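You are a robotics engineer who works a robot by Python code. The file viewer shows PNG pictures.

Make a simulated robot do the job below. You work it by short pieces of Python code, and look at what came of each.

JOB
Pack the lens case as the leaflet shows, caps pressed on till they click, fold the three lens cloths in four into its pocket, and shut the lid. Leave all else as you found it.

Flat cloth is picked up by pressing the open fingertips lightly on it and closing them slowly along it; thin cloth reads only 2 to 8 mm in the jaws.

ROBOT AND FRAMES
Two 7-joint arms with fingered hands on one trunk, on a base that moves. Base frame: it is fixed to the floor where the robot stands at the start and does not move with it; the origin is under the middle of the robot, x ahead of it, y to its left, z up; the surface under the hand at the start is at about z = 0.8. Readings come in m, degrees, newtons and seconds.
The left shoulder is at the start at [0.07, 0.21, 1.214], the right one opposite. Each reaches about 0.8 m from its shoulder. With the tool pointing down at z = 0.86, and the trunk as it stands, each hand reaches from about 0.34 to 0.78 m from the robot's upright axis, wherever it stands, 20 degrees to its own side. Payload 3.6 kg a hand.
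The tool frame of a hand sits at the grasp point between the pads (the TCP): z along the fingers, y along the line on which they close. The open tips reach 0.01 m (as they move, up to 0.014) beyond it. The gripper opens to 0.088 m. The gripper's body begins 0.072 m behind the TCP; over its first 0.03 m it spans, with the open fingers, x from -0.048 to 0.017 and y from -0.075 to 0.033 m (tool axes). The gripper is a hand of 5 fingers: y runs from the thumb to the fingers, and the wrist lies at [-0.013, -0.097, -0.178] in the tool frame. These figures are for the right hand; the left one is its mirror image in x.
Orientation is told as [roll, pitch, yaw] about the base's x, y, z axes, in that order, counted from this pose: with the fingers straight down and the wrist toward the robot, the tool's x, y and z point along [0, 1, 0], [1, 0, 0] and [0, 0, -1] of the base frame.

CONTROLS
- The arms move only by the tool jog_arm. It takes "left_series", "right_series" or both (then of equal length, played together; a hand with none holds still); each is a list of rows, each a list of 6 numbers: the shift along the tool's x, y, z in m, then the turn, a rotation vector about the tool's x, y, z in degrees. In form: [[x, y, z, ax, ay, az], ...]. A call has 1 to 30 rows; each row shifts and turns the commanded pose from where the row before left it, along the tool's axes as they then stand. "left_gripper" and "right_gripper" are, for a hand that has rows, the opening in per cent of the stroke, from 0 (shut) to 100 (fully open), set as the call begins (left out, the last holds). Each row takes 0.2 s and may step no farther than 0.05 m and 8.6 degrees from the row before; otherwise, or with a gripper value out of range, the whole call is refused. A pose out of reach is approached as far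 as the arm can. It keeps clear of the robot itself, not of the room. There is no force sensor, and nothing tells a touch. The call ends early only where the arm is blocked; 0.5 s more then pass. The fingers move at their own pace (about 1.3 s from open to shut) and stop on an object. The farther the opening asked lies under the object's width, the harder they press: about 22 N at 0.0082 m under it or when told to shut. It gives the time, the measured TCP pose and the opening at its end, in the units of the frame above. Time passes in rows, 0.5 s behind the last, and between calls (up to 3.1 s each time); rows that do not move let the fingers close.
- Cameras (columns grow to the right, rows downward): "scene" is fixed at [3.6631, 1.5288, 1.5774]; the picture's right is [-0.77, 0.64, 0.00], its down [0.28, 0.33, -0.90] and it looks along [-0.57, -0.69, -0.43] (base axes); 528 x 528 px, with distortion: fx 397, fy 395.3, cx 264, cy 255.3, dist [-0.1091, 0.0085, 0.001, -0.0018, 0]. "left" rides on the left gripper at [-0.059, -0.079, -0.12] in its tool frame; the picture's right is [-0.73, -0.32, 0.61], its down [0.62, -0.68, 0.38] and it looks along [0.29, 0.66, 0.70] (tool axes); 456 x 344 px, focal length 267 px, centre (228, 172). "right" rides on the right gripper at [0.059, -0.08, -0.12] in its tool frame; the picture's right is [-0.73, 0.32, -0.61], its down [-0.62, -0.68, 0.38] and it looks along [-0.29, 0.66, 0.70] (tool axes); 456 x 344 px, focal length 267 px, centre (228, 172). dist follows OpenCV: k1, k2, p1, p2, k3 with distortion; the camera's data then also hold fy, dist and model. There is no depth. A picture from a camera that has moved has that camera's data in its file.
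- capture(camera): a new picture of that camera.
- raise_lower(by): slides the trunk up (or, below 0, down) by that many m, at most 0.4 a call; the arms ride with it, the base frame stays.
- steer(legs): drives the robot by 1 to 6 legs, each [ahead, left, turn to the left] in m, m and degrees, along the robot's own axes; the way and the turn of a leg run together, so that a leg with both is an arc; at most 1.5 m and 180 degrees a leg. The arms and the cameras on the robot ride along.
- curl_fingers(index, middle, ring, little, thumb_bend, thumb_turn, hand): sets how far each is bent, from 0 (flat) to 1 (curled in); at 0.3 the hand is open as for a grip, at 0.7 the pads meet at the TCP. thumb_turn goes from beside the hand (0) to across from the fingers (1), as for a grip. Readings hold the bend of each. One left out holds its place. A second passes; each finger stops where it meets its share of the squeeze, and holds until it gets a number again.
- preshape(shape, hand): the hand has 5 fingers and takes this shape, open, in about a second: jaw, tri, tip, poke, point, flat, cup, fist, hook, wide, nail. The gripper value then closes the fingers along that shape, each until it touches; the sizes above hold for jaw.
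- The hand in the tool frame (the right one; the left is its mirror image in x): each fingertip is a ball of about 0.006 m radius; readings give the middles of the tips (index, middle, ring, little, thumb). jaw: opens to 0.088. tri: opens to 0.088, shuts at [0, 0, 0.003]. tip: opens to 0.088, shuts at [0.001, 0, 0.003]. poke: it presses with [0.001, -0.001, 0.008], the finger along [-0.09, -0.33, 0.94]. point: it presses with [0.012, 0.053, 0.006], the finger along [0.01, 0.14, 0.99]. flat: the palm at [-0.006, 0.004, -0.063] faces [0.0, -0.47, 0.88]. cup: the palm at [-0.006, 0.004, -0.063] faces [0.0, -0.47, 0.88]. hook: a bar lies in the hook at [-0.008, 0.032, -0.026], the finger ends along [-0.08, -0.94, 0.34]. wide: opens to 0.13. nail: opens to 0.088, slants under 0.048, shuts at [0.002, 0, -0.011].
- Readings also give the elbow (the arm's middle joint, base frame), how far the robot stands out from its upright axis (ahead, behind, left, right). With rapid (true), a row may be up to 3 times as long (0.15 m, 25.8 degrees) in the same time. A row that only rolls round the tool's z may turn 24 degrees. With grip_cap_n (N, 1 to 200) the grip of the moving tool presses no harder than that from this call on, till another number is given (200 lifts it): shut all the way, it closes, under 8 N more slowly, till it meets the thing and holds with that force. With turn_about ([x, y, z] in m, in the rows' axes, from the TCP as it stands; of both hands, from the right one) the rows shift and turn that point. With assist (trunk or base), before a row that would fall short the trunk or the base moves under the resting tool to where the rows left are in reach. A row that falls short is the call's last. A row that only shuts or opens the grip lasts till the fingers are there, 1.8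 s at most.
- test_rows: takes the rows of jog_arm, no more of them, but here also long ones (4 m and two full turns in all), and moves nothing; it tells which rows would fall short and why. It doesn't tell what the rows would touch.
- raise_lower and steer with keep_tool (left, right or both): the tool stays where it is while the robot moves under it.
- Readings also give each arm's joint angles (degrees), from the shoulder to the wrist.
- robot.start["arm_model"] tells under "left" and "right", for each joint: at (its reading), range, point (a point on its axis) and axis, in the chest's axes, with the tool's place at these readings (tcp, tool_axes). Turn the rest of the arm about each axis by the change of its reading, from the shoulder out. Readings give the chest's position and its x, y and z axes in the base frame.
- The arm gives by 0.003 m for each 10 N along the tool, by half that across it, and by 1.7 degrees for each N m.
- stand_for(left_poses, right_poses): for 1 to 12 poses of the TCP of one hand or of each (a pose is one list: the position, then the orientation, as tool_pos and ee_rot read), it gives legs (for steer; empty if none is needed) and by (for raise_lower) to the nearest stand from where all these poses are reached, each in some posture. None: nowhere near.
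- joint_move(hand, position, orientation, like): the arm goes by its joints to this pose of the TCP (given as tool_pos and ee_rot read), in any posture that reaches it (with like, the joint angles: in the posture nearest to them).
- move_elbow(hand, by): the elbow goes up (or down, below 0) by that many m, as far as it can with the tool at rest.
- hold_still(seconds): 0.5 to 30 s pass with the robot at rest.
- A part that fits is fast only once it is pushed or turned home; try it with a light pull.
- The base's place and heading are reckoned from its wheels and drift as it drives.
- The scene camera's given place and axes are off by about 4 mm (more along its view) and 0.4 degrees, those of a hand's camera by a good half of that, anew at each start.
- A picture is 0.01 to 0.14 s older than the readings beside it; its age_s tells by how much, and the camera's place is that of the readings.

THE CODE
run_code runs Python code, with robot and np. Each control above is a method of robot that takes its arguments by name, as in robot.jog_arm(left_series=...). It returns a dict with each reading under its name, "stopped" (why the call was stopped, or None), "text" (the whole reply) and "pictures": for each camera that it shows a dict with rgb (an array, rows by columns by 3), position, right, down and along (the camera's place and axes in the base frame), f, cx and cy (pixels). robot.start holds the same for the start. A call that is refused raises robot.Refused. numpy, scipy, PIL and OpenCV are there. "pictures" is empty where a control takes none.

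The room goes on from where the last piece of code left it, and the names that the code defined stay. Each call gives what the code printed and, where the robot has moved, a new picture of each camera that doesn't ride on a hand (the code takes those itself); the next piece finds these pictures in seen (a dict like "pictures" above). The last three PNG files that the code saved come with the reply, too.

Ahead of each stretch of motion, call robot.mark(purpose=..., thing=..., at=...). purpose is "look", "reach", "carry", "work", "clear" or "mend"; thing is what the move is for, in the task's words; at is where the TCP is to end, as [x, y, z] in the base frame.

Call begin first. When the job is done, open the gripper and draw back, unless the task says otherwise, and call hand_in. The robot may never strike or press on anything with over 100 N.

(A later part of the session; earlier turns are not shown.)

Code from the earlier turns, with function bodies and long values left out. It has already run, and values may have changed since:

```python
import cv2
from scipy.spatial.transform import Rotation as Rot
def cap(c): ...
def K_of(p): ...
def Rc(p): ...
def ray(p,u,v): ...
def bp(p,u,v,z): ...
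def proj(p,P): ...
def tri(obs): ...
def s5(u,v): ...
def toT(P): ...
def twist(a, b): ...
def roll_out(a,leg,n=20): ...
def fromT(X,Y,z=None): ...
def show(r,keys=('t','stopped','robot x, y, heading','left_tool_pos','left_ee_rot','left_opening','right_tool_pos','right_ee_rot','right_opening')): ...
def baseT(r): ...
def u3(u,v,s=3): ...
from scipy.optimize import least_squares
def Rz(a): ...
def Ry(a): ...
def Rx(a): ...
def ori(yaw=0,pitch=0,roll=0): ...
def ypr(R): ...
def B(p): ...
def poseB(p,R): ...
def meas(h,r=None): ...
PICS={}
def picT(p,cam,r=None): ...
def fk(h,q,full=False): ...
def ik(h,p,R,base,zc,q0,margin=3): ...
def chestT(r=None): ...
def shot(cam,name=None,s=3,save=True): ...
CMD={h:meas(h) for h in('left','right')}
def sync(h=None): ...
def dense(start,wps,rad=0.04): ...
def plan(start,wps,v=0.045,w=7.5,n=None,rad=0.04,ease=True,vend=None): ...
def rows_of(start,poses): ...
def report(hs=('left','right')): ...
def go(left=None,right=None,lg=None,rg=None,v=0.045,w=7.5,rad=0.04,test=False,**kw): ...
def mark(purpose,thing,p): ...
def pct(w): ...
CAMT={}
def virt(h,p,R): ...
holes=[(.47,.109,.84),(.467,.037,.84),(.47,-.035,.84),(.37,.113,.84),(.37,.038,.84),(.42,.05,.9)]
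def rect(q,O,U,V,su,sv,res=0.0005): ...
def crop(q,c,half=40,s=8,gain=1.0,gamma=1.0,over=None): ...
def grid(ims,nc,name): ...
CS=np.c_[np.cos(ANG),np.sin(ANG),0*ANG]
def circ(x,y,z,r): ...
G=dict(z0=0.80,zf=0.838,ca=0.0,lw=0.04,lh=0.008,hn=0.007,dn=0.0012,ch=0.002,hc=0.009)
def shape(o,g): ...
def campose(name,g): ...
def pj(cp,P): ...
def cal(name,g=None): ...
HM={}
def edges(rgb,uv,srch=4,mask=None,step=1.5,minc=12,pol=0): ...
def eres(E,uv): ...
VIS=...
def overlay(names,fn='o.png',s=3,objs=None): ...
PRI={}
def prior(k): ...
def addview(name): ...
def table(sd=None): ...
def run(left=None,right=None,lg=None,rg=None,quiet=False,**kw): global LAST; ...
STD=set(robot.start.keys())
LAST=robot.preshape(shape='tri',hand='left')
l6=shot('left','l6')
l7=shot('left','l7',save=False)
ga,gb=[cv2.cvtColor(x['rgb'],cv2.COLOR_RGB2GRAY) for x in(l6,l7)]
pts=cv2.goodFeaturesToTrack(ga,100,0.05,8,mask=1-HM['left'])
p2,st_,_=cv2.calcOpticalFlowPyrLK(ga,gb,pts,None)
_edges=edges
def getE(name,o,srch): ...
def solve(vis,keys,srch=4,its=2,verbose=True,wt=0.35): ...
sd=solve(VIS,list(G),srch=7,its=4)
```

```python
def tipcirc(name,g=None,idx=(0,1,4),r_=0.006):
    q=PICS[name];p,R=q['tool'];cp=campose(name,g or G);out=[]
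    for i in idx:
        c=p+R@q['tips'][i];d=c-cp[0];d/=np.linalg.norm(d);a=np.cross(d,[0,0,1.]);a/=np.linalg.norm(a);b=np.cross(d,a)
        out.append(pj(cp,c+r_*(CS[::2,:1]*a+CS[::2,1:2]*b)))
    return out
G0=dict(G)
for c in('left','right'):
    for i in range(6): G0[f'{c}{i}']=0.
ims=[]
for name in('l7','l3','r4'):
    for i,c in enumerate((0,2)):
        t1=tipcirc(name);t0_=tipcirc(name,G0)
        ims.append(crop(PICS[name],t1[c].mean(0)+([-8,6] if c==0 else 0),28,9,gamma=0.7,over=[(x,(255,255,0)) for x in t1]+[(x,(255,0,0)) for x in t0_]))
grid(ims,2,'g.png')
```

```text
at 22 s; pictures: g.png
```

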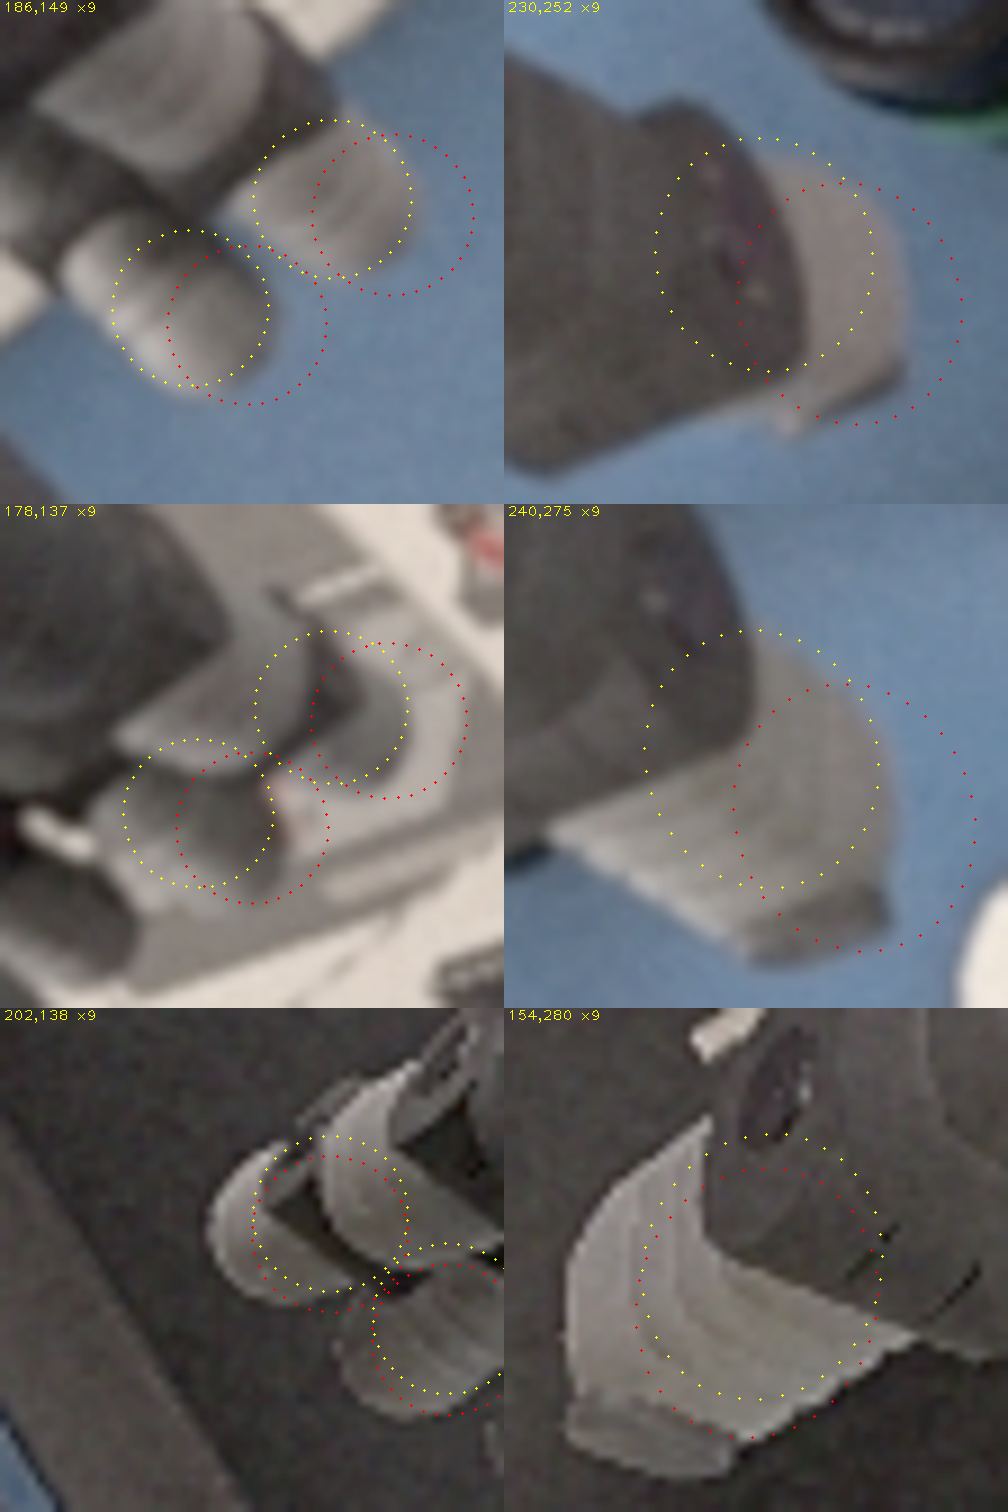

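```python
def camT(c,g):
    t,C=CAMT[c]
    return t+np.array([g[f'{c}{i}'] for i in range(3)]),Rot.from_rotvec([g[f'{c}{i}'] for i in range(3,6)]).as_matrix()@C
TIPOBS=[]
for c,name,offs in(('left','l3',{0:(0.5,0.3),1:(1.0,0.8),4:(1,0)}),('right','r4',{0:(-5.1,1.2),1:(-3.9,2.1),4:(-7.4,0)})):
    for i,o in offs.items():
        P=PICS[name]['tips'][i];TIPOBS.append((c,P,pj(camT(c,G),P)[0]+o,1.3))
def extra(g):
    return np.concatenate([(pj(camT(c,g),P)[0]-uv)/s for c,P,uv,s in TIPOBS])
def getE(name,o,srch):
    cp=campose(name,G);q=PICS[name];mask=q.get('mask',HM[q['cam']])
    S=shape(o,G)
    pol=1 if (o[0] in 'LH' or o in('Bgreen','Bpurple')) else (-1 if o=='Bwhite' else 0)
    rgb=q['rgb']
    if o in('Borange','Bred'):
        a=rgb.astype(float);rgb=np.repeat((128-(a[...,0]-a[...,2]))[...,None],3,2);pol=1
    E=_edges(rgb,pj(cp,S),srch,mask,minc=4 if o[0] in'HB' else 5,pol=pol)
    if o[0]=='C' and len(E):
        c=S.mean(0);up=np.diff(pj(cp,[c,c+[0,0,0.009]]),axis=0)[0]
        if np.linalg.norm(up)<6: E=E[E[:,2:]@up>-0.3]
    return E
def solve(vis,keys,srch=4,its=2,verbose=True,wt=0.35):
    for it in range(its):
        OBS=[]
        for name,objs in vis.items():
            for o in objs:
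                E=getE(name,o,srch if it<max(1,its-2) else min(srch,2.5))
                if len(E)>4: OBS.append((name,o,E))
        x0=np.array([G[k] for k in keys])
        def f(x):
            g=dict(G);g.update(zip(keys,x));cps={n:campose(n,g) for n in vis};sh={}
            out=[extra(g)]
            for name,o,E in OBS:
                if o not in sh: sh[o]=shape(o,g)
                e=eres(E,pj(cps[name],sh[o]))/0.4
                out.append(np.sign(e)*np.sqrt(2*(np.sqrt(1+e*e)-1)+1e-12)*wt*(0.6 if o[0]=='B' else 1))
            out.append([ (g[k]-prior(k)[0])/prior(k)[1] if prior(k) else (g[k]-a)/0.02 for k,a in zip(keys,x0)])
            return np.concatenate(out)
        s=least_squares(f,x0,x_scale=0.001,max_nfev=15)
        G.update(zip(keys,map(float,s.x)))
    sd=dict(zip(keys,np.sqrt(np.diag(np.linalg.inv(s.jac.T@s.jac)))))
    if verbose:
        for name in vis:
            cp=campose(name,G);print(name,' '.join(f"{o}:{len(E)}/{np.median(np.abs(eres(E,pj(cp,shape(o,G))))):.2f}" for n,o,E in OBS if n==name))
    return sd
for n,uv in dict(green=(345,241),purple=(412,353),white=(484,477),orange=(120,237),red=(188,374)).items():
    P=bp(cal('r4'),*u3(*uv),G['zf']);G[f'B{n}x']=P[0];G[f'B{n}y']=P[1]
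G['ca']=-0.025
sd=solve(VIS,list(G),srch=4,its=4);table(sd);print(extra(G)*1.3)
# hole floors: overlay circles at several depths
ims=[]
for name,n in(('r4','purple'),('r4','red'),('r4','green'),('r3','purple'),('r3','white'),('r4','orange')):
    x,y,r_=G[f'H{n}x'],G[f'H{n}y'],G[f'H{n}r']
    ims.append(crop(cal(name),(x,y,0.83),28,9,gain=2.5,gamma=1.0,over=[(circ(x,y,z,r_)[::3],c) for z,c in((0.805,(255,255,0)),(0.815,(255,0,0)))]))
grid(ims,3,'g.png')
```

```text
l2 Lgreen:68/0.20 Lorange:85/0.13 Lwhite:79/0.10 Lpurple:68/0.12 Lred:45/0.12 Cgreen:21/0.08 Cred:19/0.10 Cwhite:26/0.07 Corange:38/0.04
r2 Lgreen:69/0.11 Cred:26/0.11 Cgreen:18/0.17 Cpurple:36/0.09 Hgreen:29/0.13 Horange:44/0.11 Bgreen:24/0.24 Borange:28/0.13
l3 Lgreen:74/0.13 Cgreen:28/0.11 Cred:27/0.07 Cwhite:15/0.08 Lorange:58/0.22 Hgreen:51/0.32 Bgreen:44/0.15 Borange:36/0.16 Bpurple:41/0.20
l4 Lgreen:54/0.08 Cgreen:29/0.14 Cred:30/0.10
r3 Hgreen:34/0.18 Hpurple:90/0.13 Hwhite:65/0.21 Bgreen:49/0.14 Bpurple:43/0.16 Bwhite:43/0.06 Bred:49/0.04
r4 Hgreen:51/0.08 Hpurple:80/0.16 Hwhite:66/0.15 Hred:63/0.07 Horange:41/0.13 Bgreen:33/0.07 Bpurple:40/0.09 Bwhite:43/0.10 Bred:46/0.04 Borange:42/0.07
l7 Lgreen:122/0.12
L green x=226.3(0.8) y=296.4(0.8) r=17.6(0.1) h=46.0(0.8)
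L red x=149.7(2.0) y=615.8(1.4) r=13.9(0.6) h=42.7(2.8)
L purple x=314.3(2.2) y=591.2(1.4) r=25.7(0.5) h=62.2(1.8)
L orange x=170.6(0.8) y=375.9(0.9) r=23.5(0.2) h=55.3(1.0)
L white x=81.9(1.1) y=407.2(1.2) r=20.2(0.4) h=51.2(1.8)
C green x=315.5(1.2) y=450.3(1.1) r=18.2(0.3)
C red x=289.9(1.0) y=381.8(0.9) r=15.5(0.3)
C purple x=120.4(1.4) y=270.9(1.0) r=26.8(1.0)
C orange x=69.6(1.4) y=527.2(1.3) r=24.8(0.5)
C white x=222.2(1.3) y=494.8(1.2) r=21.9(0.6)
H green x=474.5(1.0) y=104.7(0.8) r=19.0(0.2)
H red x=372.7(0.8) y=32.3(0.7) r=16.0(0.2)
H purple x=472.5(0.9) y=29.9(0.7) r=28.2(0.2)
H orange x=374.7(0.9) y=107.3(0.8) r=25.1(0.3)
H white x=470.5(0.9) y=-44.8(0.7) r=22.3(0.2)
{'z0': 802.56, 'zf': 836.29, 'ca': -21.71, 'lw': 44.13, 'lh': 9.9, 'hn': 6.48, 'dn': 1.6, 'ch': 1.85, 'hc': 9.13, 'left0': -3.12, 'left1': -4.43, 'left2': -0.55, 'left3': 1.98, 'left4': -1.16, 'left5': 3.7, 'right0': -2.53, 'right1': -0.42, 'right2': -3.3, 'right3': 3.45, 'right4': 3.35, 'right5': -1.05, 'b2_0': -1.74, 'b2_1': -1.58, 'b2_2': 0.09, 'b2_3': 0.01, 'b2_4': 0.1, 'b2_5': 3.44}
[ 0.3767  0.5269 -0.0682 -0.0427 -0.1559  0.2056  0.9391  0.1209 -0.228  -0.8384  0.8551  0.2578]
at 22 s; pictures: g.png
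```

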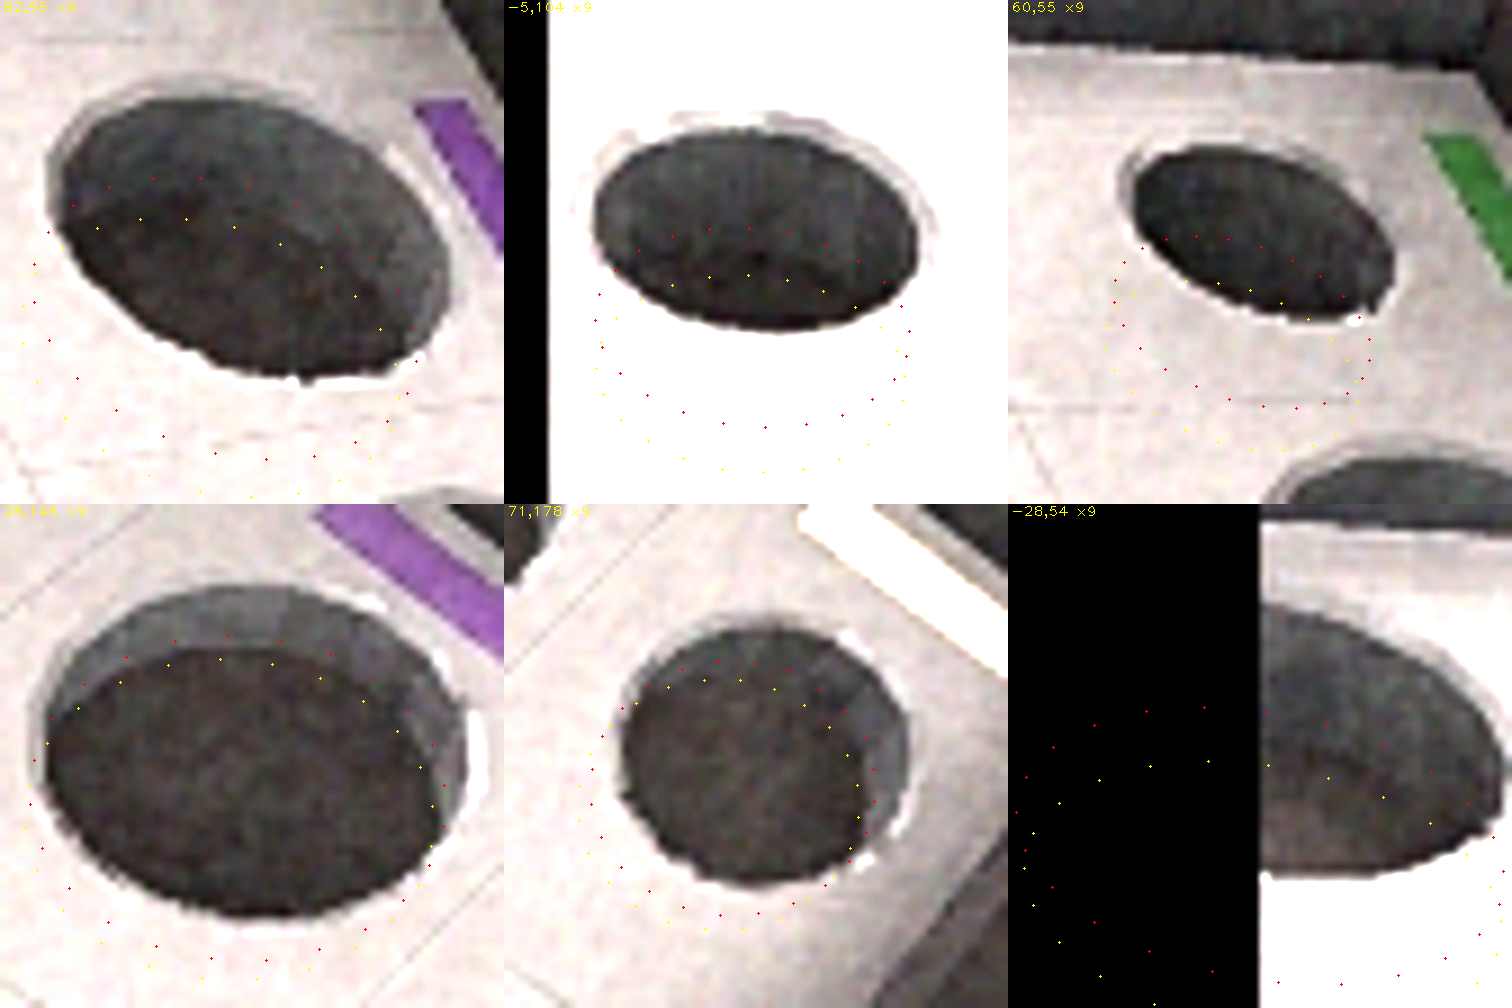

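```python
def hold(h,g,n=1,**kw):
    return run(**{h:[CMD[h]]*n},**{('lg' if h=='left' else 'rg'):g},**kw)
sync('left')
zg=G['z0']+G['Lgreenh']-0.010+0.004
go(left=[((G['Lgreenx'],G['Lgreeny'],zg),ori(0))],v=0.03)
hold('left',0,grip_cap_n=12)
print(LAST['left_fingertips'])
l8=shot('left','l8')
```

```text
t 23.5 stopped None
left [0.2265 0.2961 0.8428] [-0.   0.1  0.2] err [ 0.2 -0.2  0.2] [ 0.2  0.1 -0. ] open 0.0664 q [13.6, 76.6, -49.6, 127.0, 20.6, -51.7, 67.7]
t 26.2 stopped None
left [0.2267 0.2963 0.8427] [0.1 0.1 0.2] err [ 0.4 -0.1  0.1] [0.2 0.1 0.1] open 0.029 q [13.6, 76.6, -49.6, 127.0, 20.5, -51.8, 67.7]
[[-0.0091, 0.0195, 0.003], [0.0071, 0.021, 0.0027], [0.0212, -0.0061, -0.0516], [0.0299, -0.0057, -0.0561], [-0.0002, -0.0222, 0.0024]]
at 26 s; pictures: scene, left.png
```

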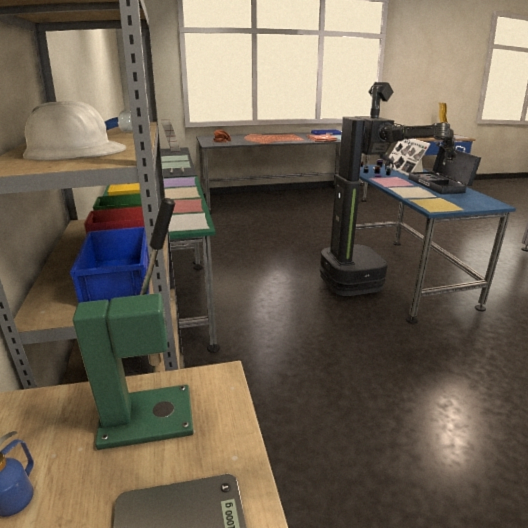

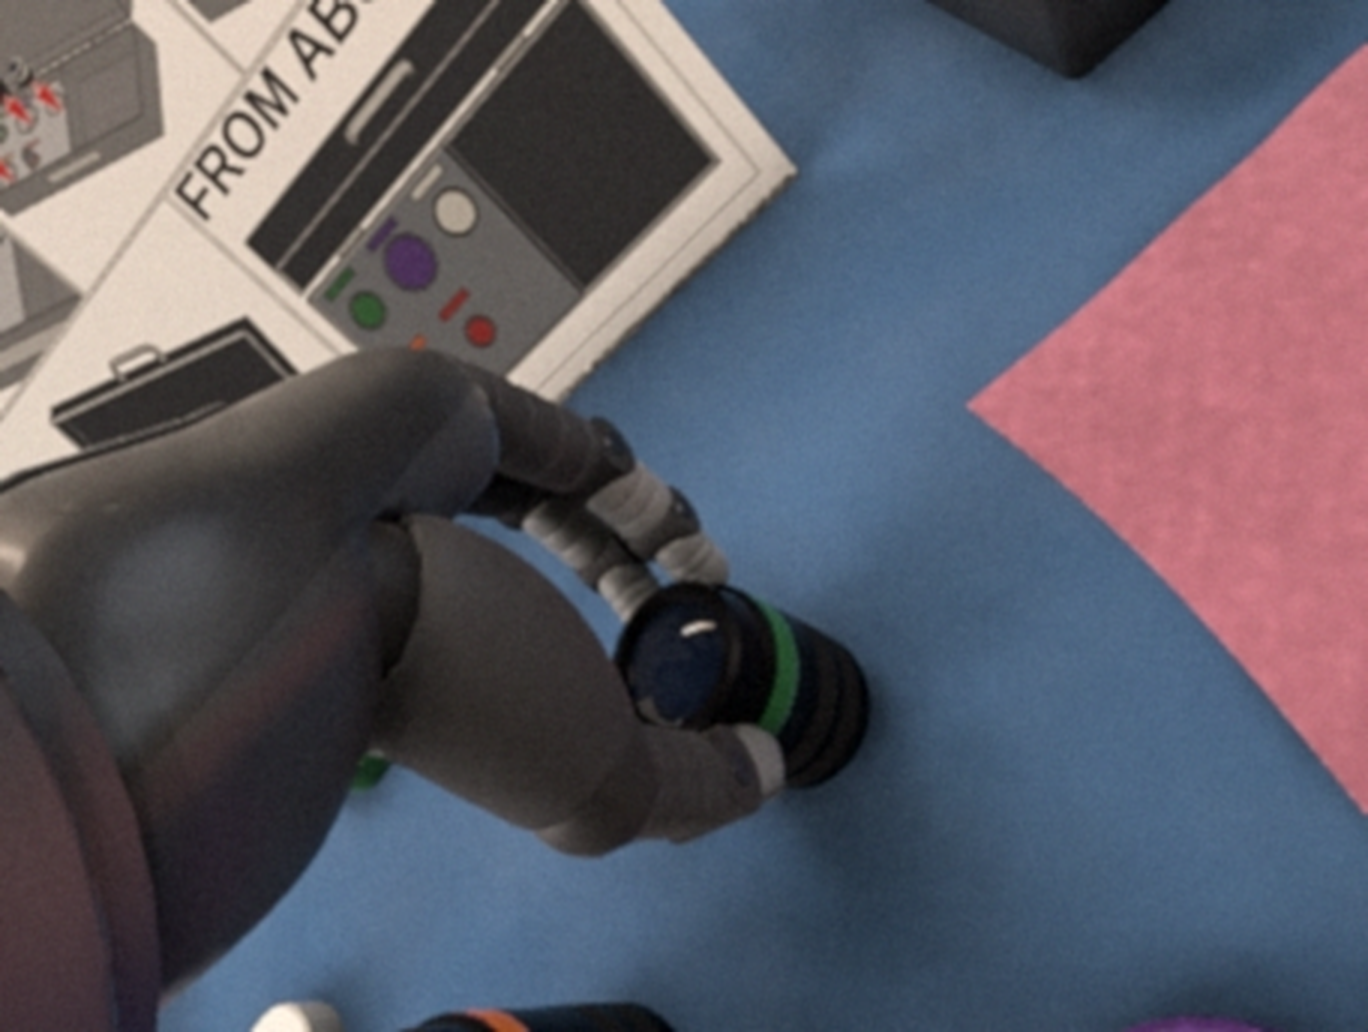

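```python
def check(left=None,right=None,**kw):
    W={'left':left,'right':right}
    n=max(len(plan(CMD[h],W[h],**kw)) for h in W if W[h])
    if n>30: kw=dict(kw,v=0.1,w=15);n=max(len(plan(CMD[h],W[h],**kw)) for h in W if W[h])
    ps={h:(plan(CMD[h],W[h],n=n,**kw) if W[h] else None) for h in W}
    rr=robot.test_rows(**{h+'_series':rows_of(CMD[h],ps[h][:30]) for h in ps if ps[h]})
    ok='every row is in reach' in rr['text'] and 'short' not in rr['text']
    if not ok: print(rr['text'][:600])
    return ok
def goc(left=None,right=None,lg=None,rg=None,v=0.045,w=7.5,rad=0.04,**kw):
    if not check(left,right,v=v,w=w,rad=rad): raise RuntimeError('not in reach')
    return go(left,right,lg,rg,v,w,rad,**kw)
GR={'green':meas('left')}
H=lambda n,z:(G[f'H{n}x'],G[f'H{n}y'],z)
mark('carry','green lens',H('green',0.852))
p=CMD['left'][0]
goc(left=[((p[0],p[1],0.925),ori(0)),((0.34,0.17,0.93),ori(-10)),(H('green',0.93),ori(-20),0.015),(H('green',0.912),ori(-20))])
print(LAST['left_fingertips'])
l9=shot('left','l9');r9=shot('right','r9')
```

```text
t 29.0 stopped None
left [0.4754 0.1042 0.9121] [-20.    0.4   0.3] err [ 0.9 -0.5  0.1] [ 0.42  0.27 -0.  ] open 0.0281 q [58.7, 25.9, -60.3, 75.4, 45.2, -61.5, 23.1]
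[[-0.0091, 0.0195, 0.003], [0.0065, 0.0202, 0.0031], [0.0213, -0.0035, -0.0548], [0.0313, -0.0038, -0.0593], [-0.0018, -0.0225, 0.0031]]
at 29 s; pictures: scene, left.png, right.png
```

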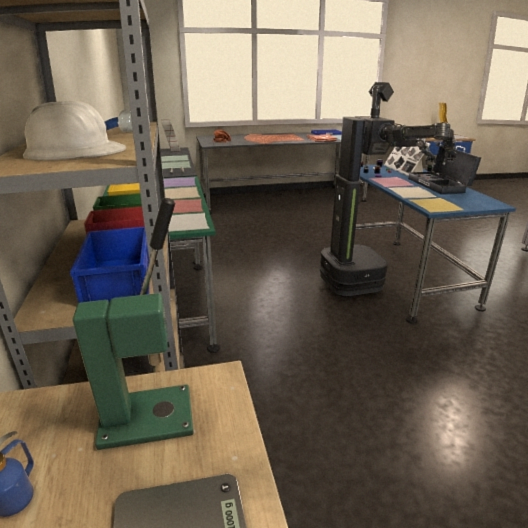

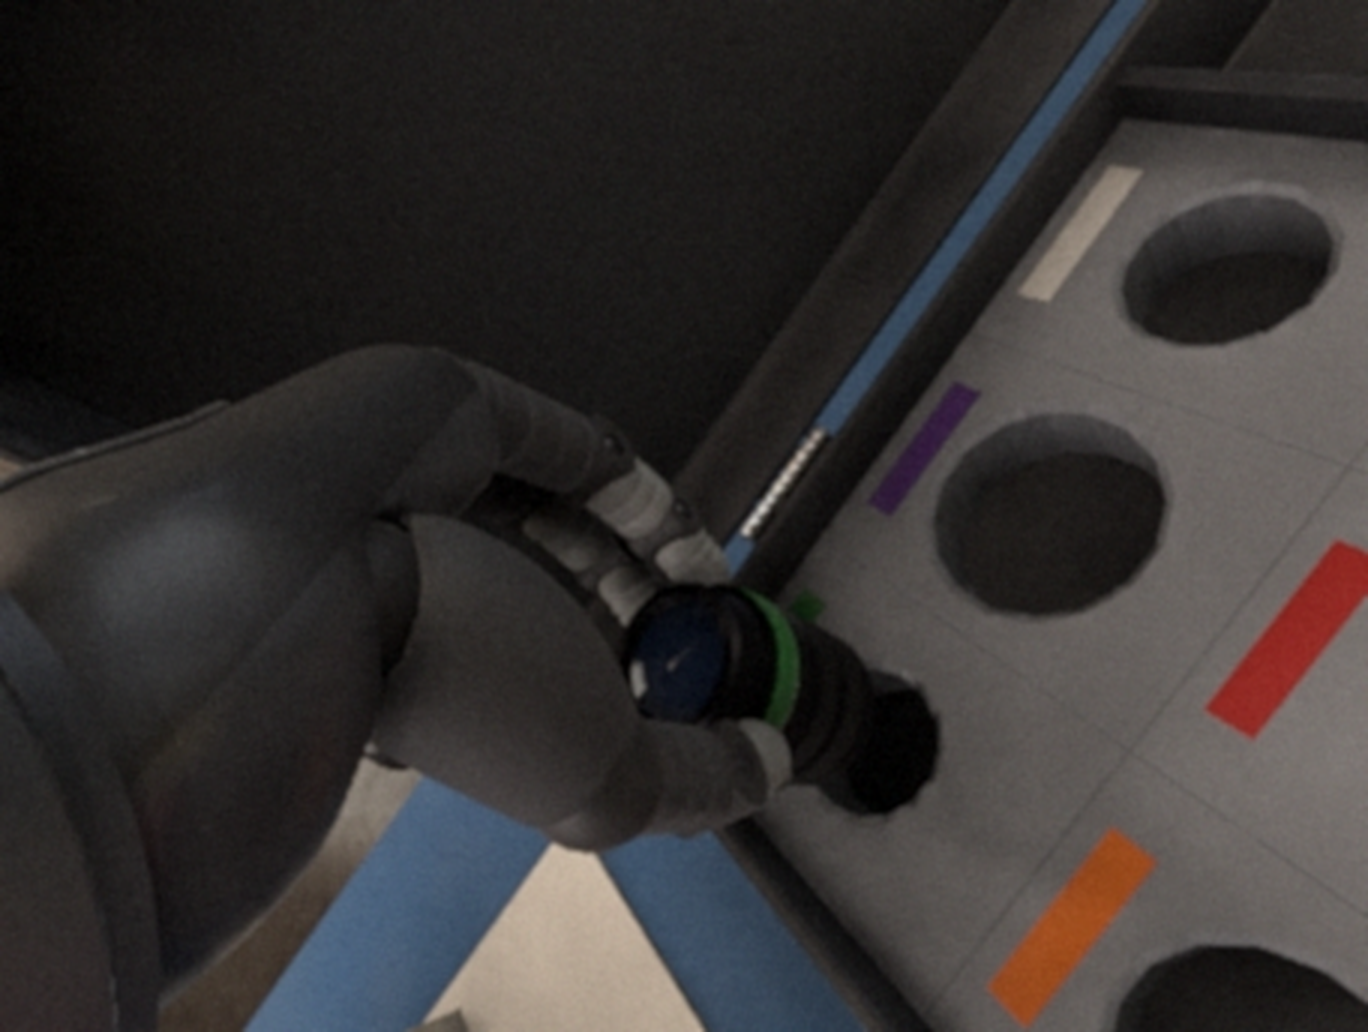

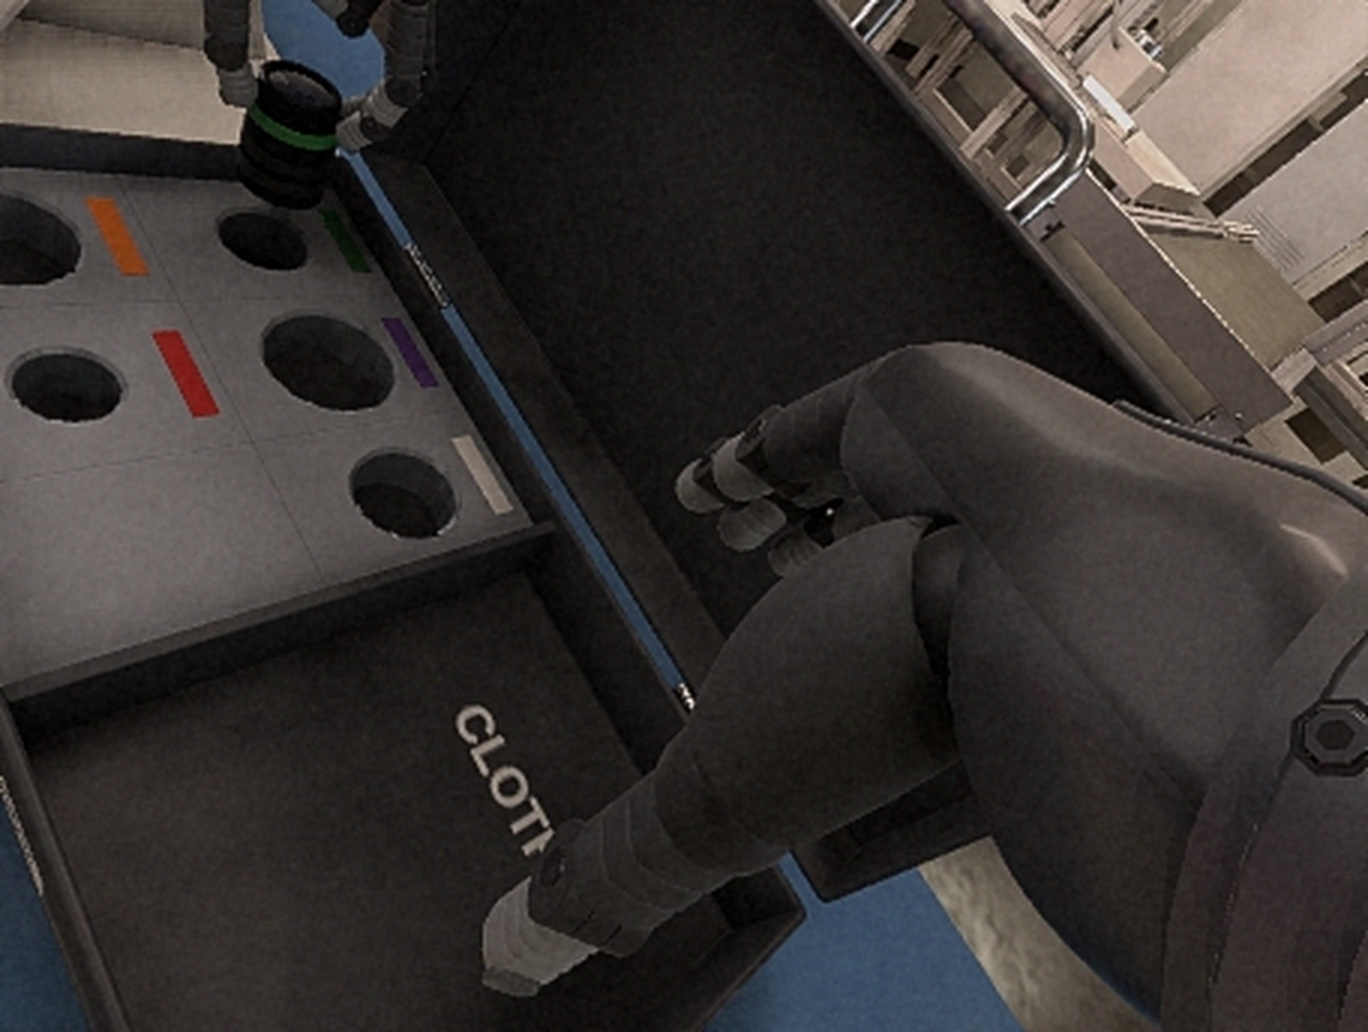

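```python
_shape=shape
def shape(o,g):
    if o[0] in 'XY':   # free lens (X) or cap (Y): base centre + tilt
        n=o[1:].rstrip('0123456789')
        if o[0]=='X':
            r_,h_=g[f'L{n}r'],g[f'L{n}h'];S=np.vstack([circ(0,0,0,r_),circ(0,0,h_-g['hn'],r_),circ(0,0,h_,r_-g['dn'])])
        else:
            r_=g[f'C{n}r'];S=np.vstack([circ(0,0,0,r_),circ(0,0,g['hc'],r_)])
        return S@Rot.from_rotvec([g[o+'a'],g[o+'b'],0]).as_matrix().T+[g[o+'x'],g[o+'y'],g[o+'z']]
    return _shape(o,g)
def polymask(polys,s=3,inv=False,base=None):
    m=np.zeros((344,456),np.uint8) if base is None else base.copy()
    for p in polys: cv2.fillPoly(m,[(np.array(p)/s).round().astype(np.int32)],1)
    return 1-m if inv else m
def hullmask(name,o,dil=5):
    m=np.zeros((344,456),np.uint8);uv=pj(campose(name,G),shape(o,G))
    cv2.fillConvexPoly(m,cv2.convexHull(uv.round().astype(np.int32)),1);return cv2.dilate(m,np.ones((dil,dil),np.uint8))
def tipmask(name,tool,tips,r_=0.0085):
    p,R=tool;cp=campose(name,G);m=np.zeros((344,456),np.uint8)
    for i in(0,1,4):
        for back in np.linspace(0,0.03,7):
            c=p+R@(np.array(tips[i])+back*np.array([0,np.sign(tips[i][1])*0.45,-0.9]))
            d=(c-cp[0])@cp[1][:,2]
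            if d>0.02: cv2.circle(m,tuple(int(round(x)) for x in pj(cp,c)[0]),int(r_*267/d+1),1,-1)
    return m
OM={}
def getE(name,o,srch):
    cp=campose(name,G);q=PICS[name];mask=OM.get((name,o),q.get('mask',HM[q['cam']]))
    S=shape(o,G)
    pol=1 if (o[0] in 'LHX' or o in('Bgreen','Bpurple')) else (-1 if o=='Bwhite' else 0)
    rgb=q['rgb']
    if o in('Borange','Bred'):
        a=rgb.astype(float);rgb=np.repeat((128-(a[...,0]-a[...,2]))[...,None],3,2);pol=1
    E=_edges(rgb,pj(cp,S),srch,mask,minc=4 if o[0] in'HBX' else 5,pol=pol)
    if o[0]=='C' and len(E):
        c=S.mean(0);up=np.diff(pj(cp,[c,c+[0,0,0.009]]),axis=0)[0]
        if np.linalg.norm(up)<6: E=E[E[:,2:]@up>-0.3]
    return E
THUMB=[(0,480),(200,410),(330,335),(450,330),(610,405),(710,490),(735,575),(690,578),(640,600),(615,640),(620,690),(660,715),(770,710),(803,770),(770,815),(700,850),(590,865),(380,775),(300,880),(180,1000),(165,1032),(0,1032)]
def held(kind,n,k,ln,rn,grasp,P0):
    # pose expected if nothing slipped since the grasp
    o=f'{kind}{n}{k}';p,R=PICS[ln]['tool'];pg,Rg=grasp
    P=p+R@Rg.T@(np.array(P0)-pg);ax=R@Rg.T@[0,0,1.]
    G.update({o+'x':P[0],o+'y':P[1],o+'z':P[2],o+'a':-ax[1],o+'b':ax[0]})
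    PRI.update({o+'x':(P[0],0.003),o+'y':(P[1],0.003),o+'z':(P[2],0.0015),o+'a':(-ax[1],0.04),o+'b':(ax[0],0.04)})
    for nm in(ln,rn):
        if nm is None: continue
        addview(nm);tm=tipmask(nm,(p,R),PICS[ln]['tips'])
        base=polymask([THUMB]) if nm==ln else HM['right']
        OM[(nm,o)]=base|tm
        PICS[nm]['mask']=(HM[PICS[nm]['cam']] if nm!=ln else cv2.dilate(base,np.ones((7,7),np.uint8)))|tm|hullmask(nm,o,9)
    print('expected',o,P,np.degrees([-ax[1],ax[0]]))
    return o
def showE(pairs,half=45,s=6,gamma=0.6,fn='g.png',nc=2):
    ims=[]
    for name,objs in pairs:
        q=cal(name);cp=campose(name,G);ov=[]
        for o in objs:
            uv=pj(cp,shape(o,G));ov.append((cv2.convexHull(uv.astype(np.float32))[::2,0],(255,255,0)))
            E=getE(name,o,2.5)
            if len(E): ov.append((E[:,:2],(255,0,0)))
        ims.append(crop(q,np.mean([pj(cp,shape(o,G)).mean(0) for o in objs],0),half,s,gamma=gamma,over=ov))
    grid(ims,nc,fn)
o=held('X','green',1,'l9','r9',GR['green'],(G['Lgreenx'],G['Lgreeny'],G['z0']))
allH=[f'{k}{n}' for k in 'HB' for n in('green','red','purple','orange','white')]
VIS['l9']=[o]+allH;VIS['r9']=[o]+allH
sd=solve(VIS,list(G),srch=4,its=3);table(sd)
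print([round(sd[o+s]*1000,2) for s in 'xyzab'])
showE([('l9',[o,'Hgreen']),('r9',[o,'Hgreen'])],half=60)
```

```text
expected Xgreen1 [0.4748 0.1045 0.872 ] [0.1966 0.2477]
l2 Lgreen:68/0.29 Lorange:86/0.12 Lwhite:79/0.10 Lpurple:68/0.12 Lred:45/0.12 Cgreen:20/0.06 Cred:20/0.11 Cwhite:26/0.05 Corange:38/0.04
r2 Lgreen:69/0.10 Cred:27/0.14 Cgreen:18/0.15 Cpurple:36/0.10 Hgreen:29/0.12 Horange:44/0.12 Bgreen:24/0.24 Borange:28/0.11
l3 Lgreen:74/0.10 Cgreen:28/0.12 Cred:27/0.09 Cwhite:14/0.08 Lorange:57/0.20 Hgreen:51/0.34 Bgreen:44/0.16 Borange:36/0.15 Bpurple:40/0.17
l4 Lgreen:54/0.08 Cgreen:29/0.15 Cred:30/0.10
r3 Hgreen:35/0.20 Hpurple:89/0.13 Hwhite:64/0.13 Bgreen:49/0.17 Bpurple:43/0.16 Bwhite:43/0.04 Bred:49/0.06
r4 Hgreen:51/0.10 Hpurple:80/0.16 Hwhite:66/0.13 Hred:63/0.08 Horange:41/0.11 Bgreen:33/0.07 Bpurple:36/0.08 Bwhite:39/0.11 Bred:46/0.05 Borange:42/0.09
l7 Lgreen:122/0.16
l9 Xgreen1:37/0.13 Hgreen:58/0.33 Hpurple:152/0.24 Horange:64/0.23 Hwhite:127/0.18 Bgreen:6/0.12 Bred:98/0.11 Bpurple:73/0.10 Borange:107/0.04 Bwhite:77/0.22
r9 Xgreen1:62/0.20 Hgreen:47/0.16 Hred:63/0.08 Hpurple:80/0.13 Horange:40/0.12 Hwhite:66/0.20 Bgreen:29/0.13 Bred:46/0.04 Bpurple:36/0.06 Borange:42/0.06 Bwhite:39/0.07
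L green x=226.1(0.7) y=296.6(0.7) r=17.6(0.1) h=46.8(0.6)
L red x=149.9(1.7) y=616.1(1.3) r=13.9(0.6) h=43.0(2.8)
L purple x=314.6(2.0) y=591.5(1.2) r=25.8(0.5) h=62.4(1.8)
L orange x=170.4(0.7) y=376.1(0.8) r=23.4(0.2) h=55.9(1.0)
L white x=81.9(1.0) y=407.1(1.1) r=20.3(0.4) h=51.6(1.8)
C green x=315.1(1.1) y=450.8(1.0) r=18.3(0.3)
C red x=289.5(0.9) y=382.2(0.8) r=15.5(0.3)
C purple x=120.2(1.4) y=271.0(0.9) r=26.9(1.0)
C orange x=69.4(1.2) y=527.4(1.2) r=24.8(0.5)
C white x=221.6(1.2) y=495.2(1.1) r=22.1(0.6)
H green x=474.4(0.7) y=105.5(0.6) r=18.9(0.1)
H red x=372.6(0.6) y=33.0(0.5) r=16.1(0.1)
H purple x=472.4(0.6) y=30.8(0.5) r=28.2(0.1)
H orange x=374.5(0.6) y=108.1(0.6) r=25.0(0.3)
H white x=470.8(0.6) y=-44.2(0.5) r=22.2(0.1)
{'z0': 801.89, 'zf': 835.65, 'ca': -22.66, 'lw': 43.98, 'lh': 9.86, 'hn': 6.77, 'dn': 1.72, 'ch': 2.03, 'hc': 9.52, 'left0': -3.8, 'left1': -4.23, 'left2': -0.97, 'left3': 3.52, 'left4': 0.69, 'left5': 2.77, 'right0': -2.92, 'right1': -0.02, 'right2': -2.84, 'right3': 4.04, 'right4': 4.61, 'right5': -3.28, 'b2_0': -1.79, 'b2_1': -1.88, 'b2_2': 0.08, 'b2_3': 0.11, 'b2_4': 0.15, 'b2_5': 2.89, 'Xgreen1x': 473.19, 'Xgreen1y': 103.28, 'Xgreen1z': 871.98, 'Xgreen1a': -1.8, 'Xgreen1b': 2.44}
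[np.float64(0.71), np.float64(0.54), np.float64(0.88), np.float64(22.74), np.float64(17.26)]
at 29 s; pictures: g.png
```

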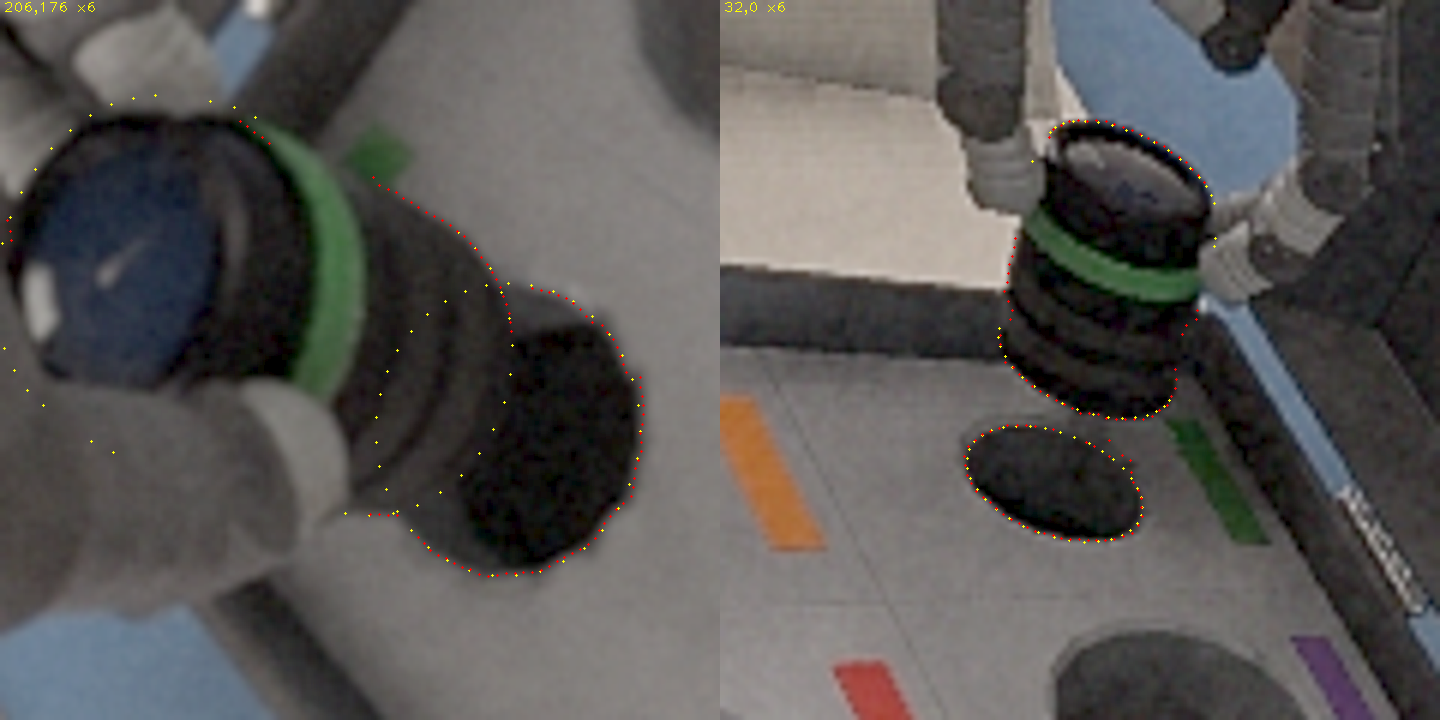

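```python
ZFL=0.8095
def insert(o,n,gap=0.0008):
    sync('left');p,R=CMD['left']
    d=np.array([G[f'H{n}x']-G[o+'x'],G[f'H{n}y']-G[o+'y'],0]);dz=G[o+'z']-ZFL-gap;d1=G[o+'z']-G['zf']-0.006
    print('corr',d*1000,dz)
    a=p+d-[0,0,d1];b=p+d-[0,0,dz]
    ps=plan(CMD['left'],[(p+d-[0,0,d1*0.5],R,0.005),(a,R)],v=0.016,ease=False)+plan((a,R),[(b,R)],v=0.009)
    run(left=ps)
insert(o,'green')
print(LAST['left_fingertips'])
l10=shot('left','l10');r10=shot('right','r10',save=False)
grid([crop(cal('r10'),H('green',0.85),45,8,gamma=0.6)],1,'g.png')
```

```text
corr [1.1881 2.2346 0.    ] 0.06168372807974156
t 30.8 stopped None
left [0.4765 0.1053 0.852 ] [-20.    0.2   0.3] err [-0.1 -1.1  1.6] [-0.07 -0.19 -0.  ] open 0.0279 q [54.2, 23.3, -61.2, 68.1, 42.7, -53.5, 21.0]
[[-0.0079, 0.0185, 0.0042], [0.0065, 0.0202, 0.0031], [0.0213, -0.0035, -0.0548], [0.0313, -0.0038, -0.0593], [-0.0008, -0.022, 0.0021]]
at 31 s; pictures: scene, left.png, g.png
```

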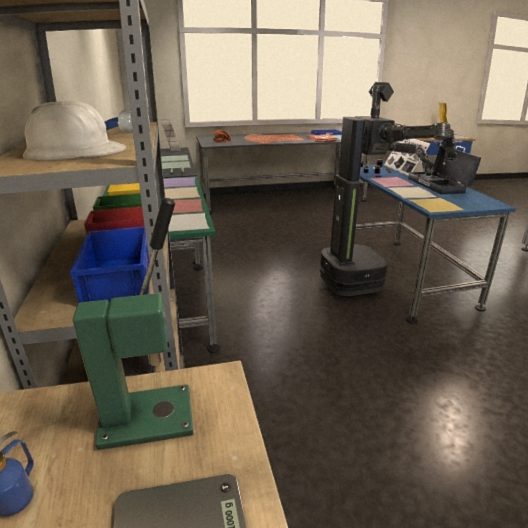

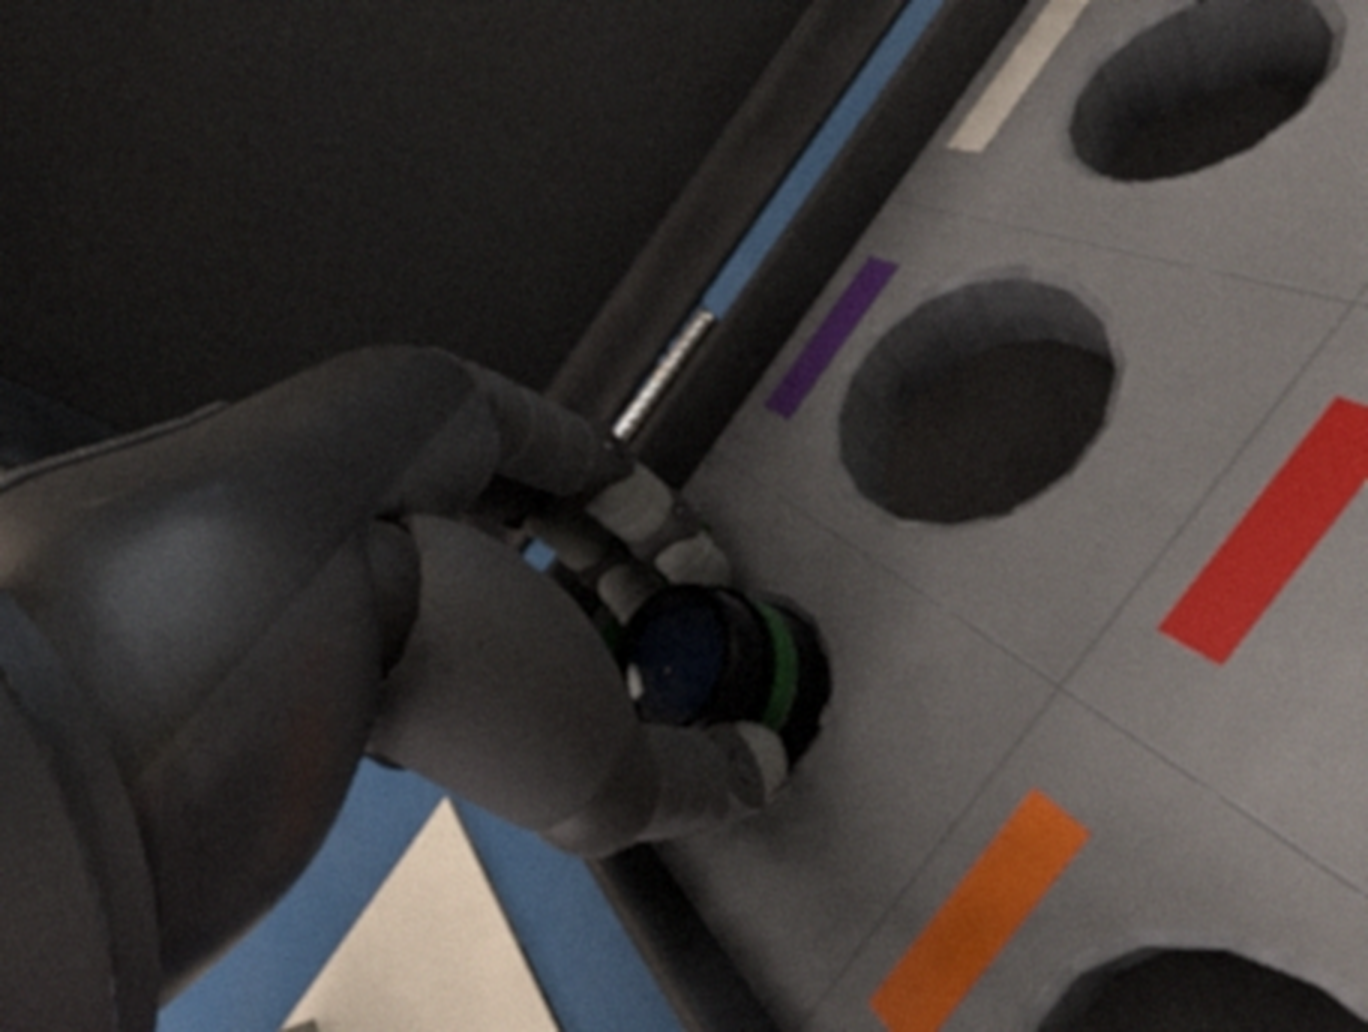

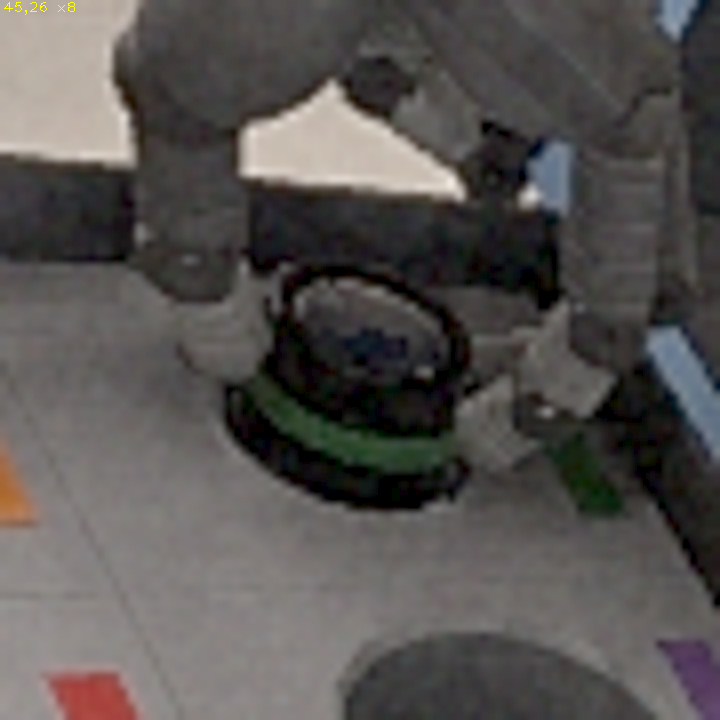

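```python
def leave(wps,g,h='left',still=2,**kw):
    ps=[CMD[h]]*still+plan(CMD[h],wps,**kw)
    rr=robot.test_rows(**{h+'_series':rows_of(CMD[h],ps[:30])})
    if 'short' in rr['text']: raise RuntimeError(rr['text'][:500])
    return run(**{h:ps},**{('lg' if h=='left' else 'rg'):g})
Lp=lambda n,z:(G[f'L{n}x'],G[f'L{n}y'],z)
p,R=CMD['left']
mark('clear','green lens',p+[0,0,0.05])
leave([(p+[0,0,0.045],R)],pct(0.052),still=2,v=0.03) if False else None
mark('reach','red lens',Lp('red',0.84))
leave([(p+[0,0,0.075],R,0.035),((0.32,0.2,0.935),ori(-5)),(Lp('red',0.935),ori(20),0.025),(Lp('red',0.895),ori(20))],pct(0.052))
l11=shot('left','l11');r11=shot('right','r11',save=False)
grid([crop(cal('r11'),H('green',0.85),45,8,gamma=0.6)],1,'g.png')
```

```text
t 37.2 stopped None
left [0.148  0.6159 0.8902] [20.1 -0.1 -0.2] err [-1.9 -0.1 -4.8] [-0.15 -0.16  0.1 ] open 0.0516 q [11.7, 110.4, -67.4, 96.4, 60.3, 1.0, 53.9]
at 37 s; pictures: scene, left.png, g.png
```

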